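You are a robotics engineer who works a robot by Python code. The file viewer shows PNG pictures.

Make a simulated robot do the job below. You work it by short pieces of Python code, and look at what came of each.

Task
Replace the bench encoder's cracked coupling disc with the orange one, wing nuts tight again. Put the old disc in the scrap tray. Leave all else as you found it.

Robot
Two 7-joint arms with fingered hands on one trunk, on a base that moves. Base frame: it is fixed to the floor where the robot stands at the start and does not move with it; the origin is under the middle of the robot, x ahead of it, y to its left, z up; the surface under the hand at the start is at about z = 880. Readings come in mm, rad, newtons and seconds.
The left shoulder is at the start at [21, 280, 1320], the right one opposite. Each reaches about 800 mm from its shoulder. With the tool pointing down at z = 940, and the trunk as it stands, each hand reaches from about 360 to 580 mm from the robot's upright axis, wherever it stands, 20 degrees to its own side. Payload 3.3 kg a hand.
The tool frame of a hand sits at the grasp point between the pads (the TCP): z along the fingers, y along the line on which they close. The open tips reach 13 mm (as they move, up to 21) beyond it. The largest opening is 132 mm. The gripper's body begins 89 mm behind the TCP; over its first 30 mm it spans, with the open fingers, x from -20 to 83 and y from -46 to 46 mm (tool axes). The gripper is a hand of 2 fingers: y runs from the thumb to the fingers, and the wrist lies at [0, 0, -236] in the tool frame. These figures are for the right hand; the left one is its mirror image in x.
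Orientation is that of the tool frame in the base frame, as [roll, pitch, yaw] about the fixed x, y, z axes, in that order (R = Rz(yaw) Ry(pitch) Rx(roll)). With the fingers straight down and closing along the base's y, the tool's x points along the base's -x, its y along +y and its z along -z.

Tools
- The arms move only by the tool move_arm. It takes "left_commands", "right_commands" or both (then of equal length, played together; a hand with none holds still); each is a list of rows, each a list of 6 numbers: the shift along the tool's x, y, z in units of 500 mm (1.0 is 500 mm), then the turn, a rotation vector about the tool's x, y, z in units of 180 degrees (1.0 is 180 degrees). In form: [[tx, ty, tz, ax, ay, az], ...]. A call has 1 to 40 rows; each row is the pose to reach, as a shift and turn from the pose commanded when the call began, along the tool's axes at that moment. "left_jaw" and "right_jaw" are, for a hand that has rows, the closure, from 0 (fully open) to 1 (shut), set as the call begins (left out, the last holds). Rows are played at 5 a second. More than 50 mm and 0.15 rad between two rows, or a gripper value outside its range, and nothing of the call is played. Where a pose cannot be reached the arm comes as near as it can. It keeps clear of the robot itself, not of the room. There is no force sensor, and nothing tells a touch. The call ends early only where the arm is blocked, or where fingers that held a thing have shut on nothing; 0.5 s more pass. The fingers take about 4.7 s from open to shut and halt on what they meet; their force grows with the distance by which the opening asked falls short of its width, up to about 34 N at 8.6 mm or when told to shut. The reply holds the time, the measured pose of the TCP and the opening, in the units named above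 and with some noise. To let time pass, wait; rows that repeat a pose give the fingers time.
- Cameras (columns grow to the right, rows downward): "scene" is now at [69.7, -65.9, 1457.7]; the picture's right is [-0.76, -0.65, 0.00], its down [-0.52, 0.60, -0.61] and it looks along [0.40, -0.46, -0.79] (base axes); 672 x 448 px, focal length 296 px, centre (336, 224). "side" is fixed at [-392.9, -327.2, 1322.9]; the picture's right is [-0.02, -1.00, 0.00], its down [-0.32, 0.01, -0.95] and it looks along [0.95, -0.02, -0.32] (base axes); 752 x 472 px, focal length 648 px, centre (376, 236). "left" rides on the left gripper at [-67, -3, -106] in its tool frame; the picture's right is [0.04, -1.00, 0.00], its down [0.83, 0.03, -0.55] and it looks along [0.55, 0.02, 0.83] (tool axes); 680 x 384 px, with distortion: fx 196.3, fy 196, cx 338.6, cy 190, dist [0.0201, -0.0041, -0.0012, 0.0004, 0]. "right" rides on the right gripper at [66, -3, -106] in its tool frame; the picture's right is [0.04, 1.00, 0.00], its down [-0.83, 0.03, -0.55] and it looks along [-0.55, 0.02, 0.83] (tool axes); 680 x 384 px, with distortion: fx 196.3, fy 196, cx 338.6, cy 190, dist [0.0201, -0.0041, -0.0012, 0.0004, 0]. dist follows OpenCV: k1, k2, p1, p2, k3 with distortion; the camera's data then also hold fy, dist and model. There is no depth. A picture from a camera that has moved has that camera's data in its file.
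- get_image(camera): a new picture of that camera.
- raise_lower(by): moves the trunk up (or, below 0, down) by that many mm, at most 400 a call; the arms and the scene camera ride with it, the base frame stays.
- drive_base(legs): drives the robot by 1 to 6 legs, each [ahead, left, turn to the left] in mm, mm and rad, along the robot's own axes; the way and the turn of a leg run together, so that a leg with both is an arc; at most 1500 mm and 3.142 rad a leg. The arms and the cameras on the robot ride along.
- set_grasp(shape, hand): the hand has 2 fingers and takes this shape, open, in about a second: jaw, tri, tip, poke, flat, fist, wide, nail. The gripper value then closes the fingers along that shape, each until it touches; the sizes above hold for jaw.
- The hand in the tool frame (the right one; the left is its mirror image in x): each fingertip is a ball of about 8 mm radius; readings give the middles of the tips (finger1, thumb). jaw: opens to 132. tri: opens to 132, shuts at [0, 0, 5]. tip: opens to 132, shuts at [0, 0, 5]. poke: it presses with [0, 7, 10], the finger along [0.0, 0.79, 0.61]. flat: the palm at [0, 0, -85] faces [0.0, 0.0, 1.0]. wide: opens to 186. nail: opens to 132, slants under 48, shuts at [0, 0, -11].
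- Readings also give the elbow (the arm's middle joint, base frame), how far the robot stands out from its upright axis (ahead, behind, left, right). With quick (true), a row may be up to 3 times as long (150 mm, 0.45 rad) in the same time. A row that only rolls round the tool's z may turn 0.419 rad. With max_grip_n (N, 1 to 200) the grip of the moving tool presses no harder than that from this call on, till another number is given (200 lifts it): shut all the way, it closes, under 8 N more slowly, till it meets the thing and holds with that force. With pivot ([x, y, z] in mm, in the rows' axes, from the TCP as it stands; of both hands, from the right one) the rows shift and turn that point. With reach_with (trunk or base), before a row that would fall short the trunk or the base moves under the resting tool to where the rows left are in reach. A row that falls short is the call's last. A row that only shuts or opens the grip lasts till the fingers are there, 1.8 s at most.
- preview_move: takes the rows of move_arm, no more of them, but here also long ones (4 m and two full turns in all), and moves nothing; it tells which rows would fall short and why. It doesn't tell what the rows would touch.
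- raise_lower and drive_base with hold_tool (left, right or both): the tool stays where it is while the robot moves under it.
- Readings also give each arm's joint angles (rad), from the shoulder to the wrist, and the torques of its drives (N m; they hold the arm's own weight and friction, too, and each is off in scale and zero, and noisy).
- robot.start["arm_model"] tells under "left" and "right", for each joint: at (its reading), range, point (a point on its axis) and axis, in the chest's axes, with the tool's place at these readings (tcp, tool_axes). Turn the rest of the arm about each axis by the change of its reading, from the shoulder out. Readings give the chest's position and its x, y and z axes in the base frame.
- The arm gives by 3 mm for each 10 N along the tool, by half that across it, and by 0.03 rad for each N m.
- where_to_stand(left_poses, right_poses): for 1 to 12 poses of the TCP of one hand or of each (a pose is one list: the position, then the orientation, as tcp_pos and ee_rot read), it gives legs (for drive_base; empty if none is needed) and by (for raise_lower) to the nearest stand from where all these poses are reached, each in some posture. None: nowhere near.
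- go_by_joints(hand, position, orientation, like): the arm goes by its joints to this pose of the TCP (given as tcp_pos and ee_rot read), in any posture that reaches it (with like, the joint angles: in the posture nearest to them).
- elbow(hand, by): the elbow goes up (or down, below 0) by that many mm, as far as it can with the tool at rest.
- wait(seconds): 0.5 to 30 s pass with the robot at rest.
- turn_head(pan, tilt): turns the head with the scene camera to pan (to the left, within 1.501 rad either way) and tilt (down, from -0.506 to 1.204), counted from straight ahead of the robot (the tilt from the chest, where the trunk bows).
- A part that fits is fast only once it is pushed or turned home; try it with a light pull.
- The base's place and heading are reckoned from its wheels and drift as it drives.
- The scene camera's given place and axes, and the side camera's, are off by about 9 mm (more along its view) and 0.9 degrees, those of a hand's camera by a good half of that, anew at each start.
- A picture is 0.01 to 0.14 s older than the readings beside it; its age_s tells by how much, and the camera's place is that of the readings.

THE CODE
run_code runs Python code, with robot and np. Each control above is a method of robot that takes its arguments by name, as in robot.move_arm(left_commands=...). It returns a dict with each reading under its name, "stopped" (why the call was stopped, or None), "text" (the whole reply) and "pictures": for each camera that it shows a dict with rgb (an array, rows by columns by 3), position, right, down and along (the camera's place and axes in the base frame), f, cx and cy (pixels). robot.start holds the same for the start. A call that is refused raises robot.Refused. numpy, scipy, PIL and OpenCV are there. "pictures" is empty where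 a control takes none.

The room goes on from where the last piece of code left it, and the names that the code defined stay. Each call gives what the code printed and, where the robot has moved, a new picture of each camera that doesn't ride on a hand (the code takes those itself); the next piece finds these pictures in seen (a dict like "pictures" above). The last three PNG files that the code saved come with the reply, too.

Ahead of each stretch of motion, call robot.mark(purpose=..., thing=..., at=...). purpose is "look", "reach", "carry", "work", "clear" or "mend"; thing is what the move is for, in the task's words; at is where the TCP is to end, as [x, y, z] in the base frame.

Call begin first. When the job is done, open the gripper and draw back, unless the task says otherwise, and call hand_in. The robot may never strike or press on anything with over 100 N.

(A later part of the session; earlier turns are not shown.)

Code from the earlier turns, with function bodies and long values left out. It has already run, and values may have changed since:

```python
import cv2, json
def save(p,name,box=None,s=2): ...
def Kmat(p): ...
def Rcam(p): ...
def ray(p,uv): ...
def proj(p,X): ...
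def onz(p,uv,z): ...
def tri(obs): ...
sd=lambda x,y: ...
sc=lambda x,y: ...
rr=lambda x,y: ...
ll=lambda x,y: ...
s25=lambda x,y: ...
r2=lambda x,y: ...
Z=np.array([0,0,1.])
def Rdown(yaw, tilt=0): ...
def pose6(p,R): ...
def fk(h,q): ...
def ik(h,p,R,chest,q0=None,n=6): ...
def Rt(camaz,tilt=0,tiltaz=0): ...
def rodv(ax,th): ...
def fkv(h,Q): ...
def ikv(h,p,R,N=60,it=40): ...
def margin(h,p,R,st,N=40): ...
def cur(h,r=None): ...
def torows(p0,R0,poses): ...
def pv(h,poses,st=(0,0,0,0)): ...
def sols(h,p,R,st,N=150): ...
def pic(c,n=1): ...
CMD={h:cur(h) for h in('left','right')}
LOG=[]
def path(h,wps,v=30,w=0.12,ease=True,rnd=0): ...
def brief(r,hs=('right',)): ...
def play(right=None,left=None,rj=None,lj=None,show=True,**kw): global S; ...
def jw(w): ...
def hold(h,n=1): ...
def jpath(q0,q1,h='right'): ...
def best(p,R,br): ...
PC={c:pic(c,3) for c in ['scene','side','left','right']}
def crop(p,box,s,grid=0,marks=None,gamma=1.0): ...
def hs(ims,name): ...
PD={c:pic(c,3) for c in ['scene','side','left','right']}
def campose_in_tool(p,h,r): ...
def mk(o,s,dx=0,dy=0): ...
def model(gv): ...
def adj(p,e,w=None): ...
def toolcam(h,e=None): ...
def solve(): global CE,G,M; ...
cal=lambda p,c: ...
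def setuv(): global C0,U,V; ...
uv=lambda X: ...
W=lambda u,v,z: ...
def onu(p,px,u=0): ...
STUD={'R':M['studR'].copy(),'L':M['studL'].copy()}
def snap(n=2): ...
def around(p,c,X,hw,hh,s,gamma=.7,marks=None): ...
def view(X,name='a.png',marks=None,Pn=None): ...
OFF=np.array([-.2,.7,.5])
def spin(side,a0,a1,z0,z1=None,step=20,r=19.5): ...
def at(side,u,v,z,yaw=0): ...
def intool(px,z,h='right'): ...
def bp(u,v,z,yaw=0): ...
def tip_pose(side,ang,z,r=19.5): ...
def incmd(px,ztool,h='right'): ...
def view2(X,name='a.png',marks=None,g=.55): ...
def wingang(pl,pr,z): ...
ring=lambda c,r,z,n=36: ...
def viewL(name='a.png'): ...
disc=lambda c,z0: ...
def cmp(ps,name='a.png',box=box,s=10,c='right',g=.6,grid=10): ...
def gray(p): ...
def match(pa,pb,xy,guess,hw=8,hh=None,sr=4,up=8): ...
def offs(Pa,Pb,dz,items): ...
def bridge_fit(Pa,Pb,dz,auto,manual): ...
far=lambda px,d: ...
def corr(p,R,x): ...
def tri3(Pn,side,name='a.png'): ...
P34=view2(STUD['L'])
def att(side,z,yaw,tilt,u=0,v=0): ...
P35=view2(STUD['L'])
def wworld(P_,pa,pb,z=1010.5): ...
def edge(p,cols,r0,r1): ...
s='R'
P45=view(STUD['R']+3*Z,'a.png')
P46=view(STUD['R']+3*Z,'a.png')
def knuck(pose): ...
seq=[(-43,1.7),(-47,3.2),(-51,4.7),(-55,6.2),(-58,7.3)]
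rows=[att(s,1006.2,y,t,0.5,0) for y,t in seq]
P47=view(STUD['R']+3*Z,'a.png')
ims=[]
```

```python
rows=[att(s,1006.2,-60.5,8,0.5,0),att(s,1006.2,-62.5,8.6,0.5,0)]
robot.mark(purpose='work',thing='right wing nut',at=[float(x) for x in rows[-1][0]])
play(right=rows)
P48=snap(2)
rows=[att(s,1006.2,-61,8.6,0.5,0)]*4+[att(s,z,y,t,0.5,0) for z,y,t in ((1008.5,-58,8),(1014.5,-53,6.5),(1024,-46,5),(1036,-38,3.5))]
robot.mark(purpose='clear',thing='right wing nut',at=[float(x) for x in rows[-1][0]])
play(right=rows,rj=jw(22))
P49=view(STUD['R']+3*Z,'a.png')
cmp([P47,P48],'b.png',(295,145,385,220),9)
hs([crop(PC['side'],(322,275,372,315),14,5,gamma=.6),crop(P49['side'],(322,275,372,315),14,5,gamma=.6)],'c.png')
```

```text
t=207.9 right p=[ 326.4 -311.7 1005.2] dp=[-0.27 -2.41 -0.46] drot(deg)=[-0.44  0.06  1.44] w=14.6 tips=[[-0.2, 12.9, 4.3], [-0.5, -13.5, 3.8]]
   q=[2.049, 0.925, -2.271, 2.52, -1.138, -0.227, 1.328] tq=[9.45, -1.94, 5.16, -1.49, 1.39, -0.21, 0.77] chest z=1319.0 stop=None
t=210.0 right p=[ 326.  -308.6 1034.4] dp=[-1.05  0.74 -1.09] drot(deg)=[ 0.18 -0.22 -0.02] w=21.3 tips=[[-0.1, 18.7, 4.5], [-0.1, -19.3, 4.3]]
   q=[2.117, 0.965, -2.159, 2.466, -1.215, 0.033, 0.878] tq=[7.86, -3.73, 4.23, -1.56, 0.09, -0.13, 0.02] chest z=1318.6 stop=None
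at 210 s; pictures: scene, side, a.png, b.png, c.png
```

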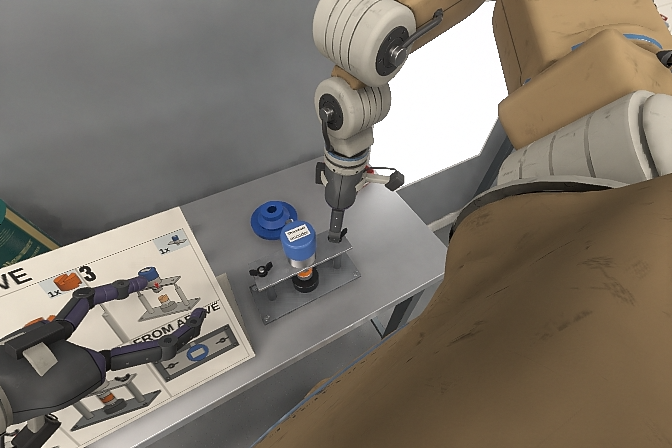

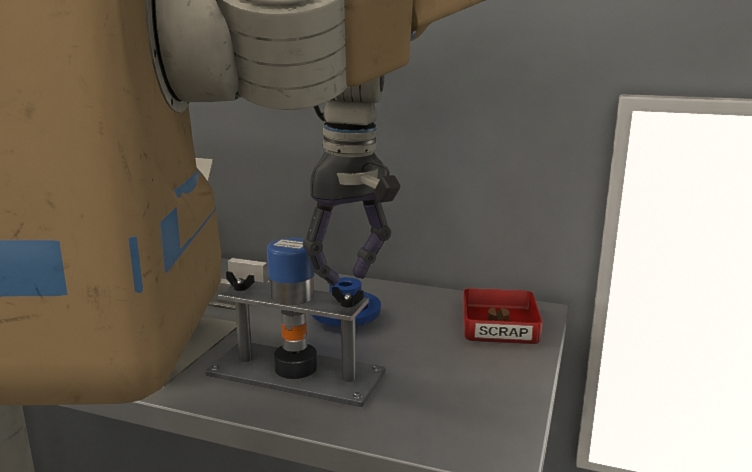

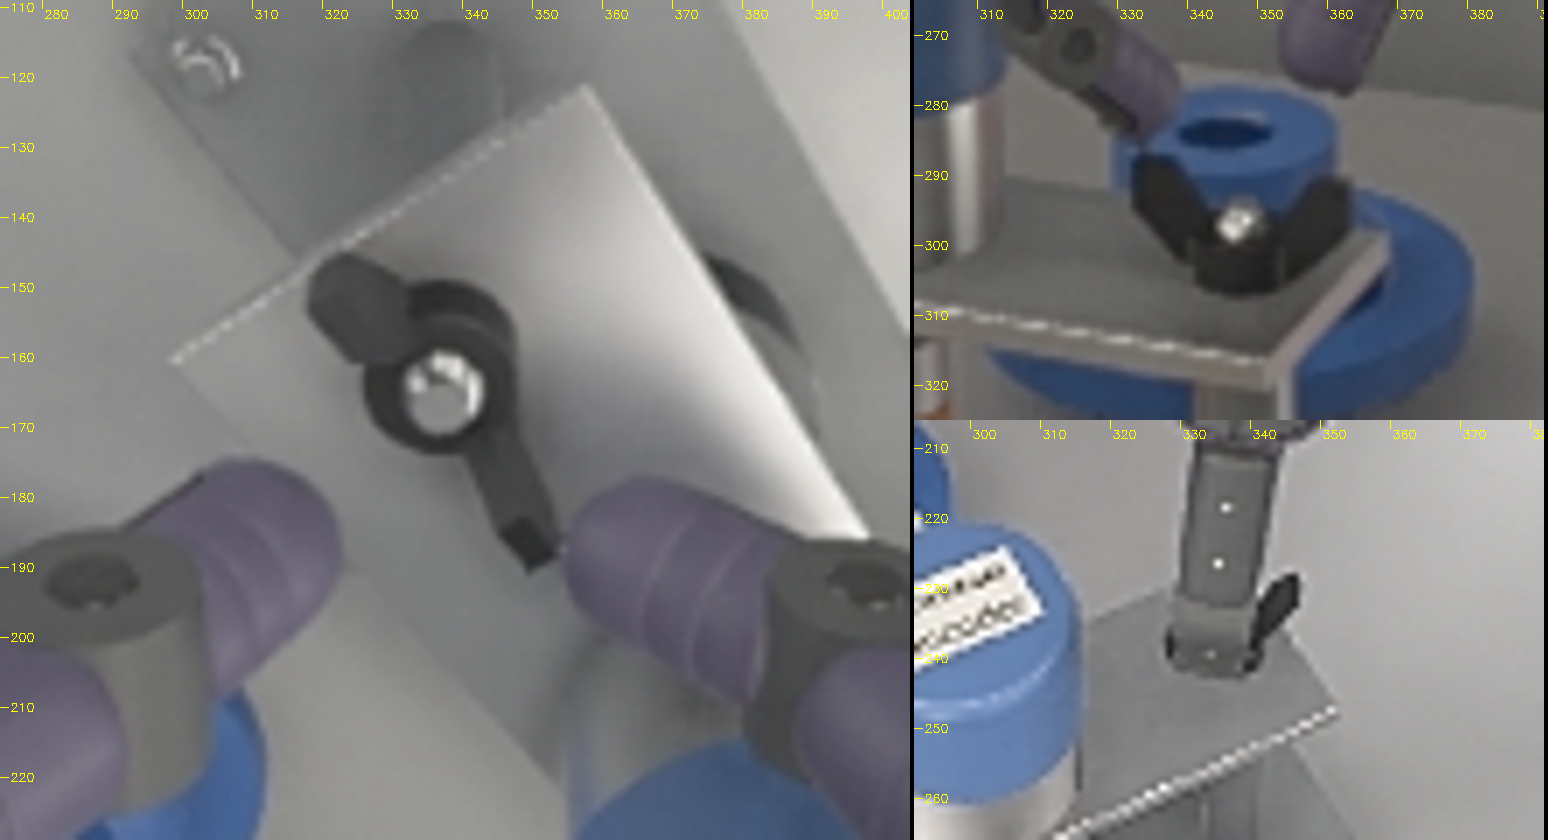

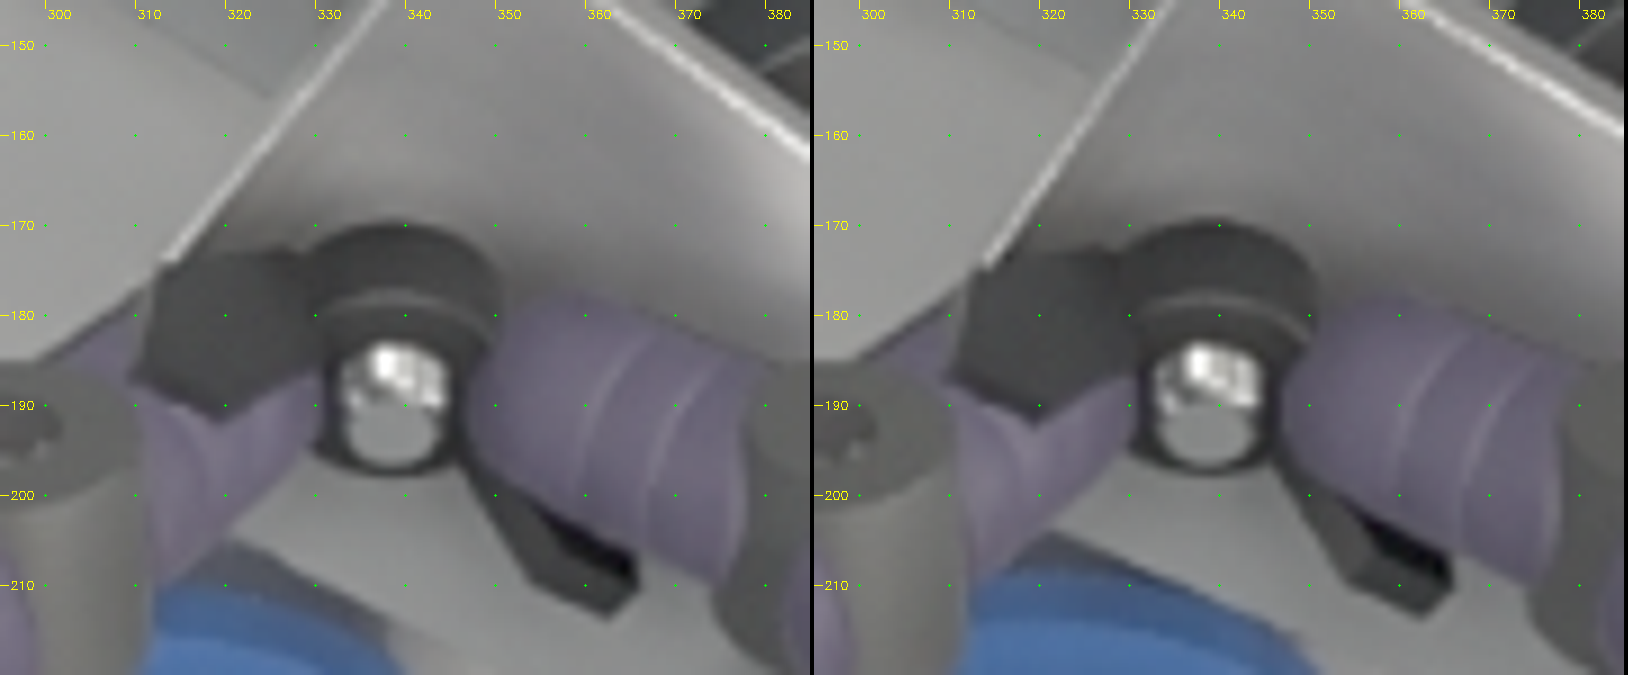

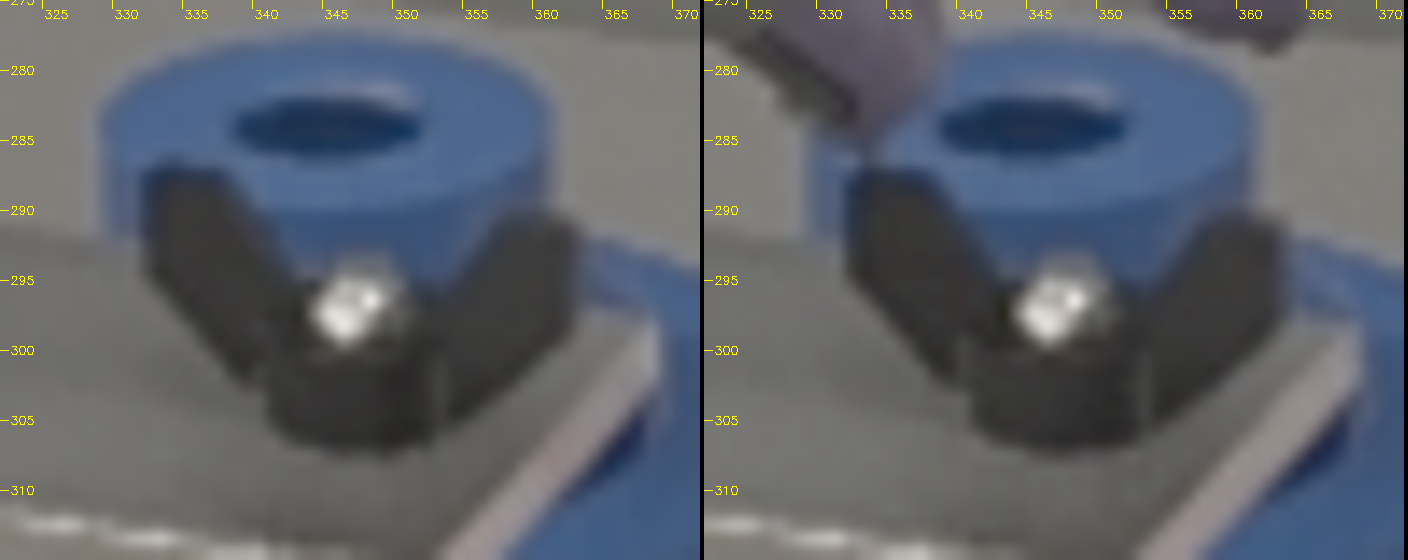

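```python
print('wing',wworld(P49,(319.7,151.3),(351.5,189.3)))
g=bp(15,-190,1105,-25)
rows=path('right',[att(s,1052,-35,2.5,0.5,-12),g],v=18,rnd=1)
pv=robot.preview_move(right_commands=torows(*CMD['right'],rows)); print(pv['text'][:400])
robot.mark(purpose='clear',thing='bench encoder',at=[float(x) for x in g[0]])
play(right=rows,rj=0.0,max_grip_n=200)
P50=snap(3)
hs([crop(PC['side'],(195,225,395,410),4,20,gamma=.6),crop(P50['side'],(195,225,395,410),4,20,gamma=.6)],'a.png')
hs([crop(PC['side'],(270,300,320,365),12,10,gamma=.6),crop(P50['side'],(270,300,320,365),12,10,gamma=.6),crop(P50['side'],(455,280,550,350),6,10,gamma=.6)],'b.png')
hs([P50['right']['rgb'].astype(np.uint8),P50['left']['rgb'].astype(np.uint8)],'c.png')
```

```text
wing (np.float64(90.00375476993686), np.float64(39.69942349290219))
right hand would fall short: row 9 (row 9: joint 3, 5 at its end (1 is at the shoulder); short by 8.0 mm and 0.017 rad; another posture of the arm reaches the last pose; with reach_with the robot looks for a place from which the rows are in reach)
right fingertips at the last pose, as now bent (base frame): [[288.0, -411.0, 1099.0], [314.0, -438.0, 1100.0]]
t=212.1 right p=[ 303.8 -418.  1099.7] dp=[ 2.63  6.08 -4.8 ] drot(deg)=[ 0.43 -0.06 -0.7 ] w=131.5 tips=[[-0.4, 73.5, 4.6], [-0.3, -75.8, 5.1]]
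   q=[2.784, 1.23, -2.581, 2.349, -1.456, 0.347, 0.19] tq=[5.25, -8.73, 4.51, -1.57, 0.16, -0.05, -0.01] chest z=1318.9 stop=None
at 212 s; pictures: scene, side, a.png, b.png, c.png
```

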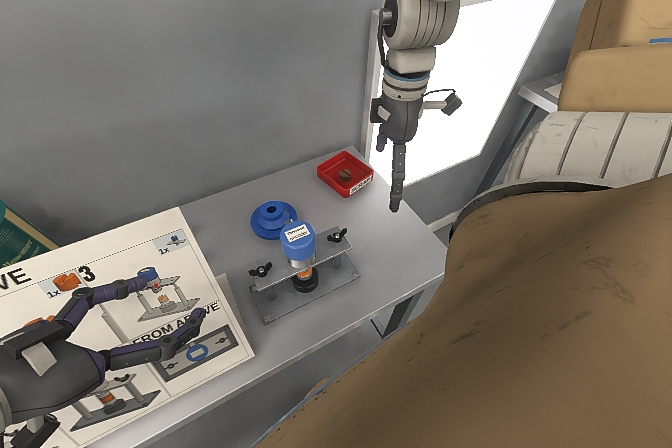

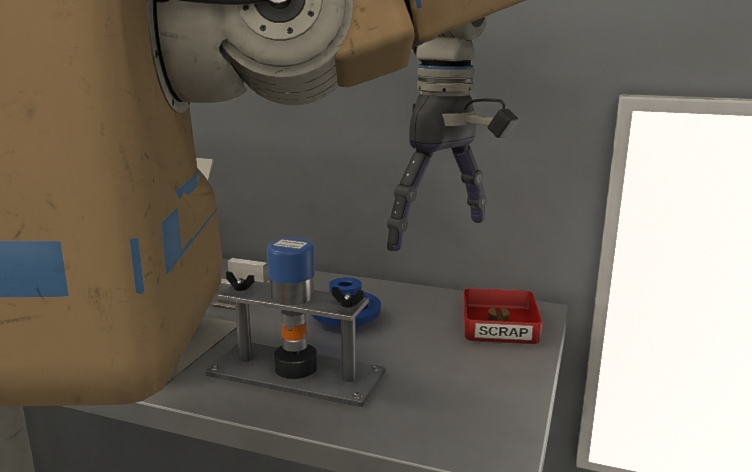

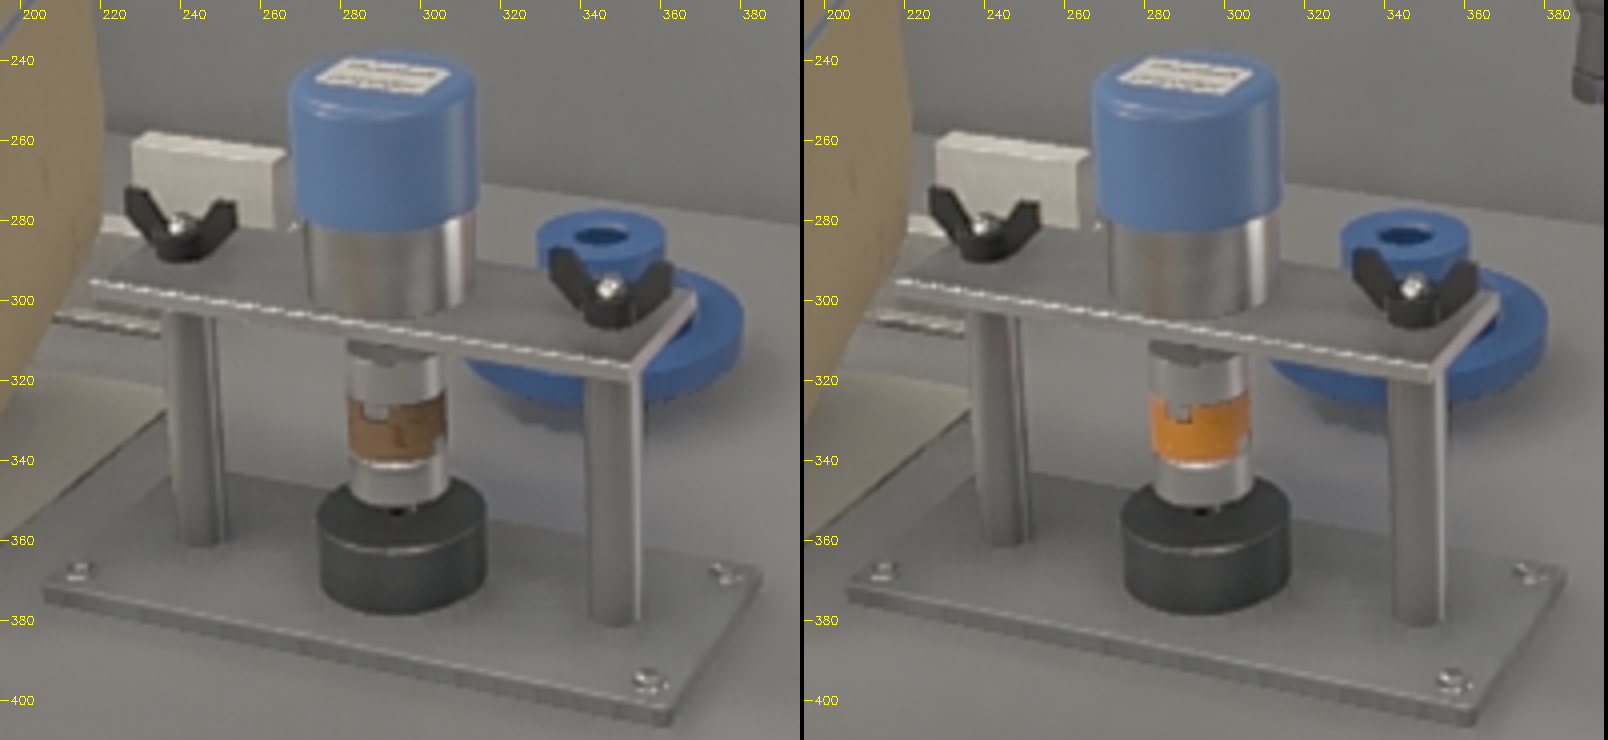

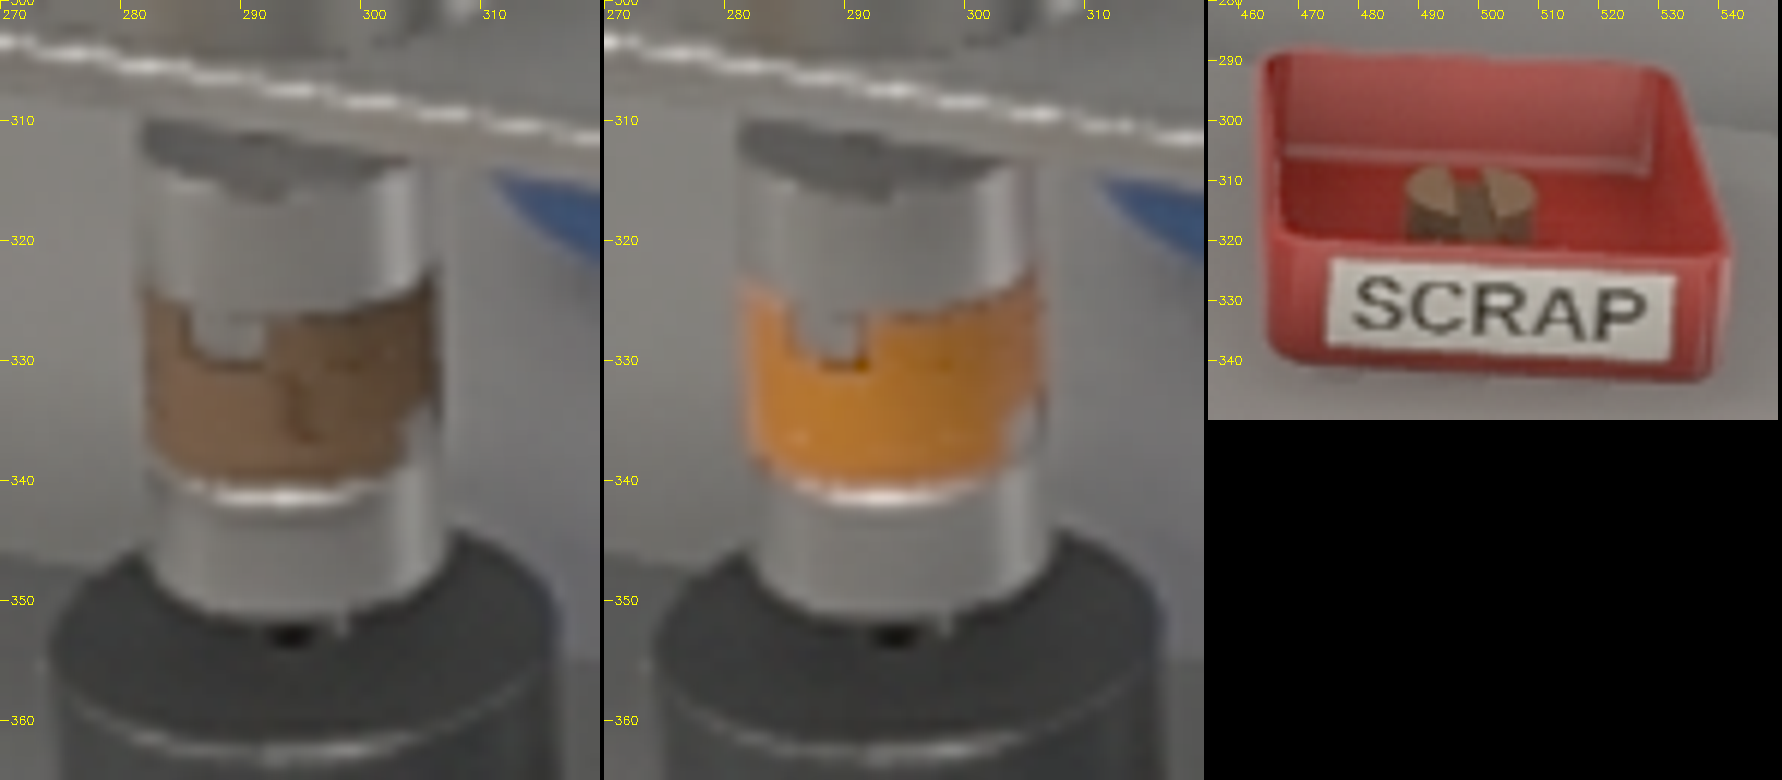

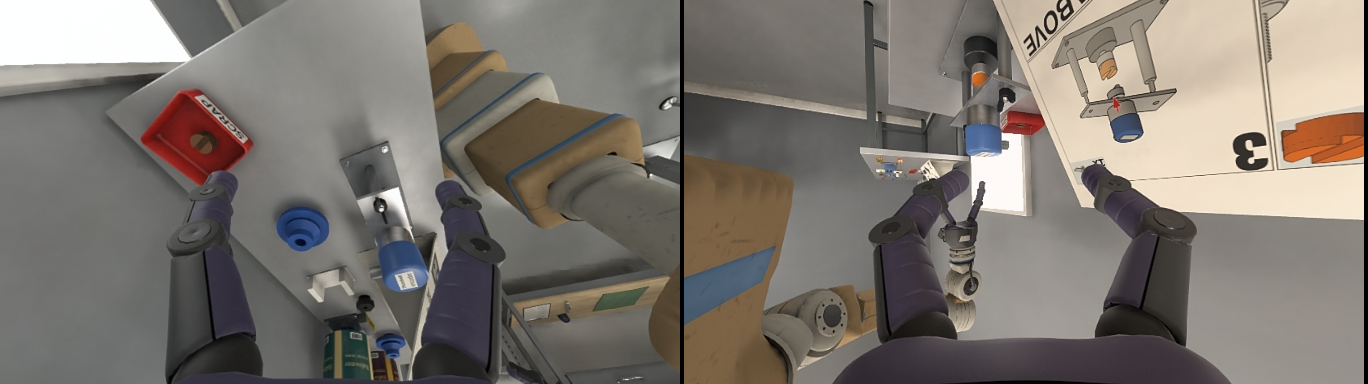

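```python
CMD['right']=cur('right')
a_=PC['side']['rgb'].astype(float); b_=P50['side']['rgb'].astype(float)
d=np.clip(np.abs(a_-b_*a_[380:460,380:520].mean()/b_[380:460,380:520].mean())*4,0,255).astype(np.uint8)
hs([a_.astype(np.uint8),d],'a.png')
print('R edge',edge(PC['side'],range(343,350),304,311).mean().round(2),edge(P50['side'],range(343,350),304,311).mean().round(2))
print('L edge',edge(PC['side'],range(237,243),288,294).mean().round(2),edge(P50['side'],range(237,243),288,294).mean().round(2))
def top(P_,side,z=1011,sc=12,h=26):
    q=cal(P_['right'],'right'); c=STUD[side]
    # homography from four points on the plane (the crop is small)
    src=[];dst=[]
    ii=np.array([[u_,v_] for u_ in np.linspace(260,470,15) for v_ in np.linspace(30,260,15)],float)
    w=np.array([uv(onz(q,p_,z))[:2]-uv(c)[:2] for p_ in ii]); m=np.linalg.norm(w,axis=1)<50
    H,_=cv2.findHomography(ii[m]-0.5,np.c_[(h-w[m,1])*sc,(h-w[m,0])*sc])
    im=cv2.warpPerspective((255*(P_['right']['rgb']/255.)**.6).astype(np.uint8),H,(2*h*sc,2*h*sc),flags=cv2.INTER_CUBIC)
    for y in range(0,2*h*sc,2*sc): im[y,::6]=(0,255,0)
    return im
hs([top(PD,'R'),top(P49,'R'),top(P50,'R')],'b.png')
```

```text
R edge 307.38 307.39
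L edge 290.88 290.92
at 212 s; pictures: a.png, b.png
```

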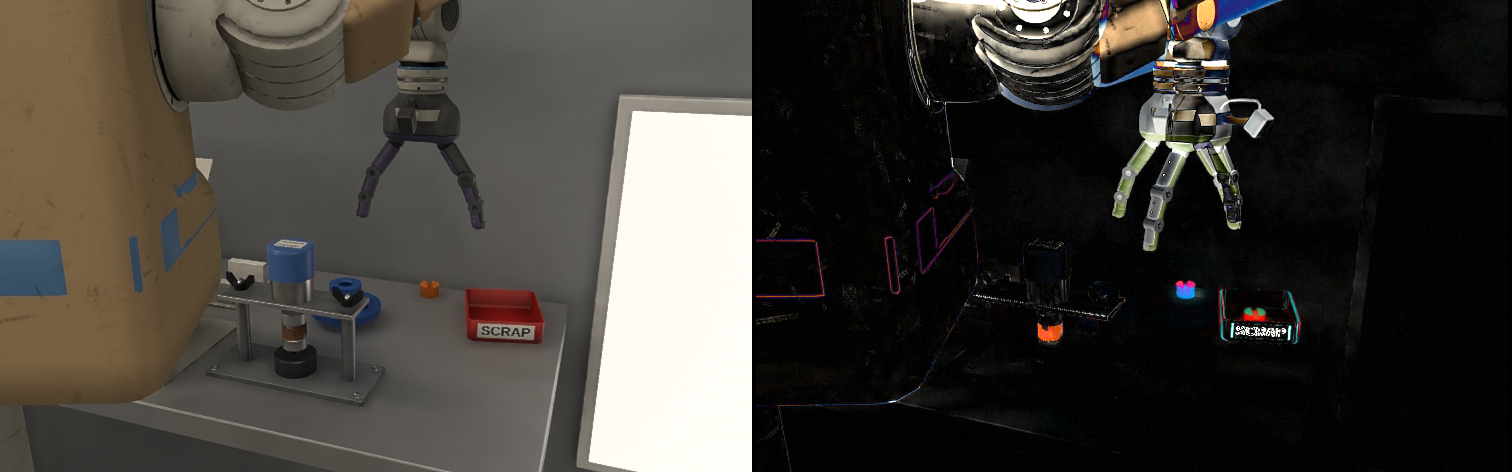

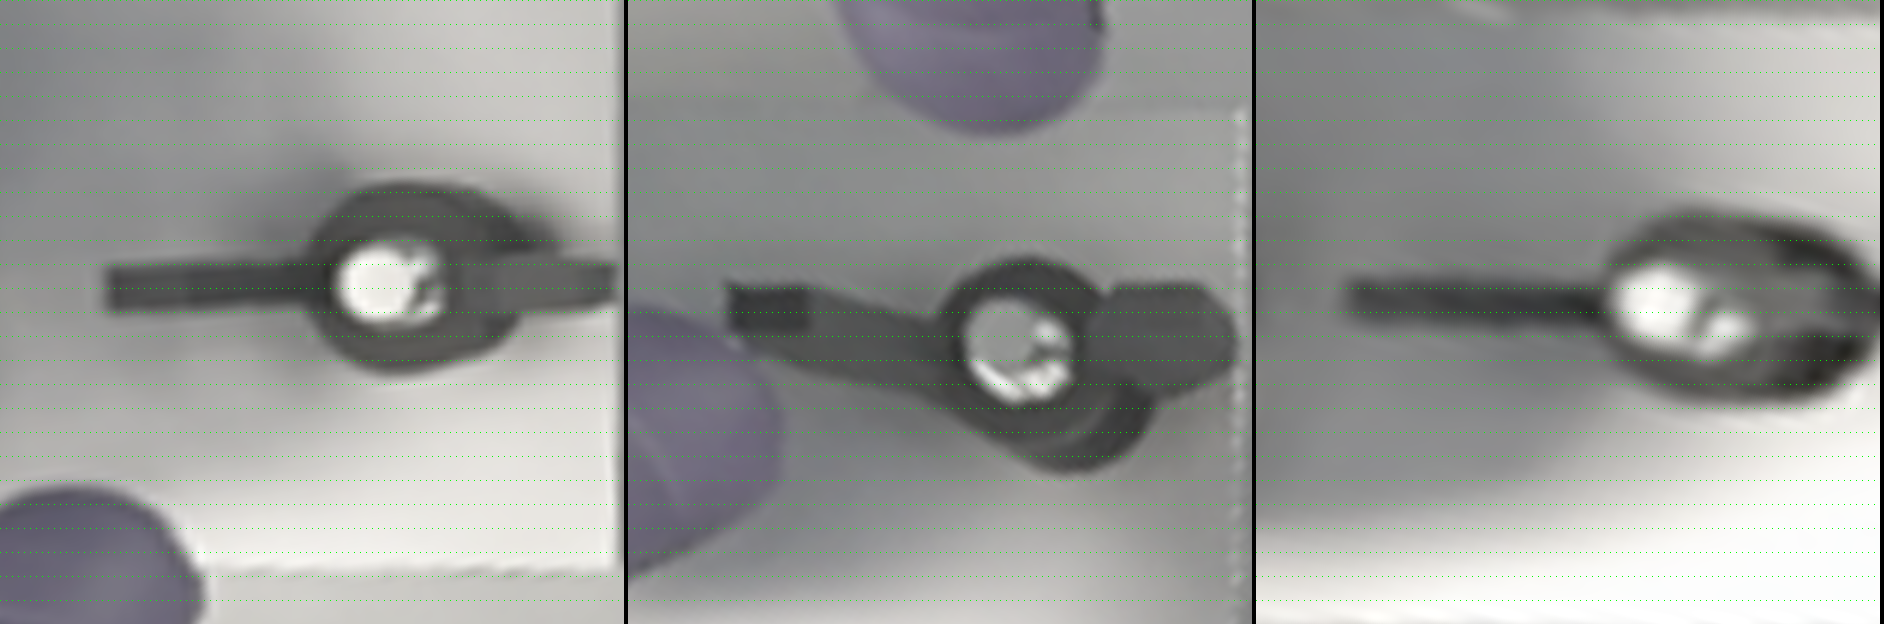

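Request:
hand_in()

```text
Handed in.
```

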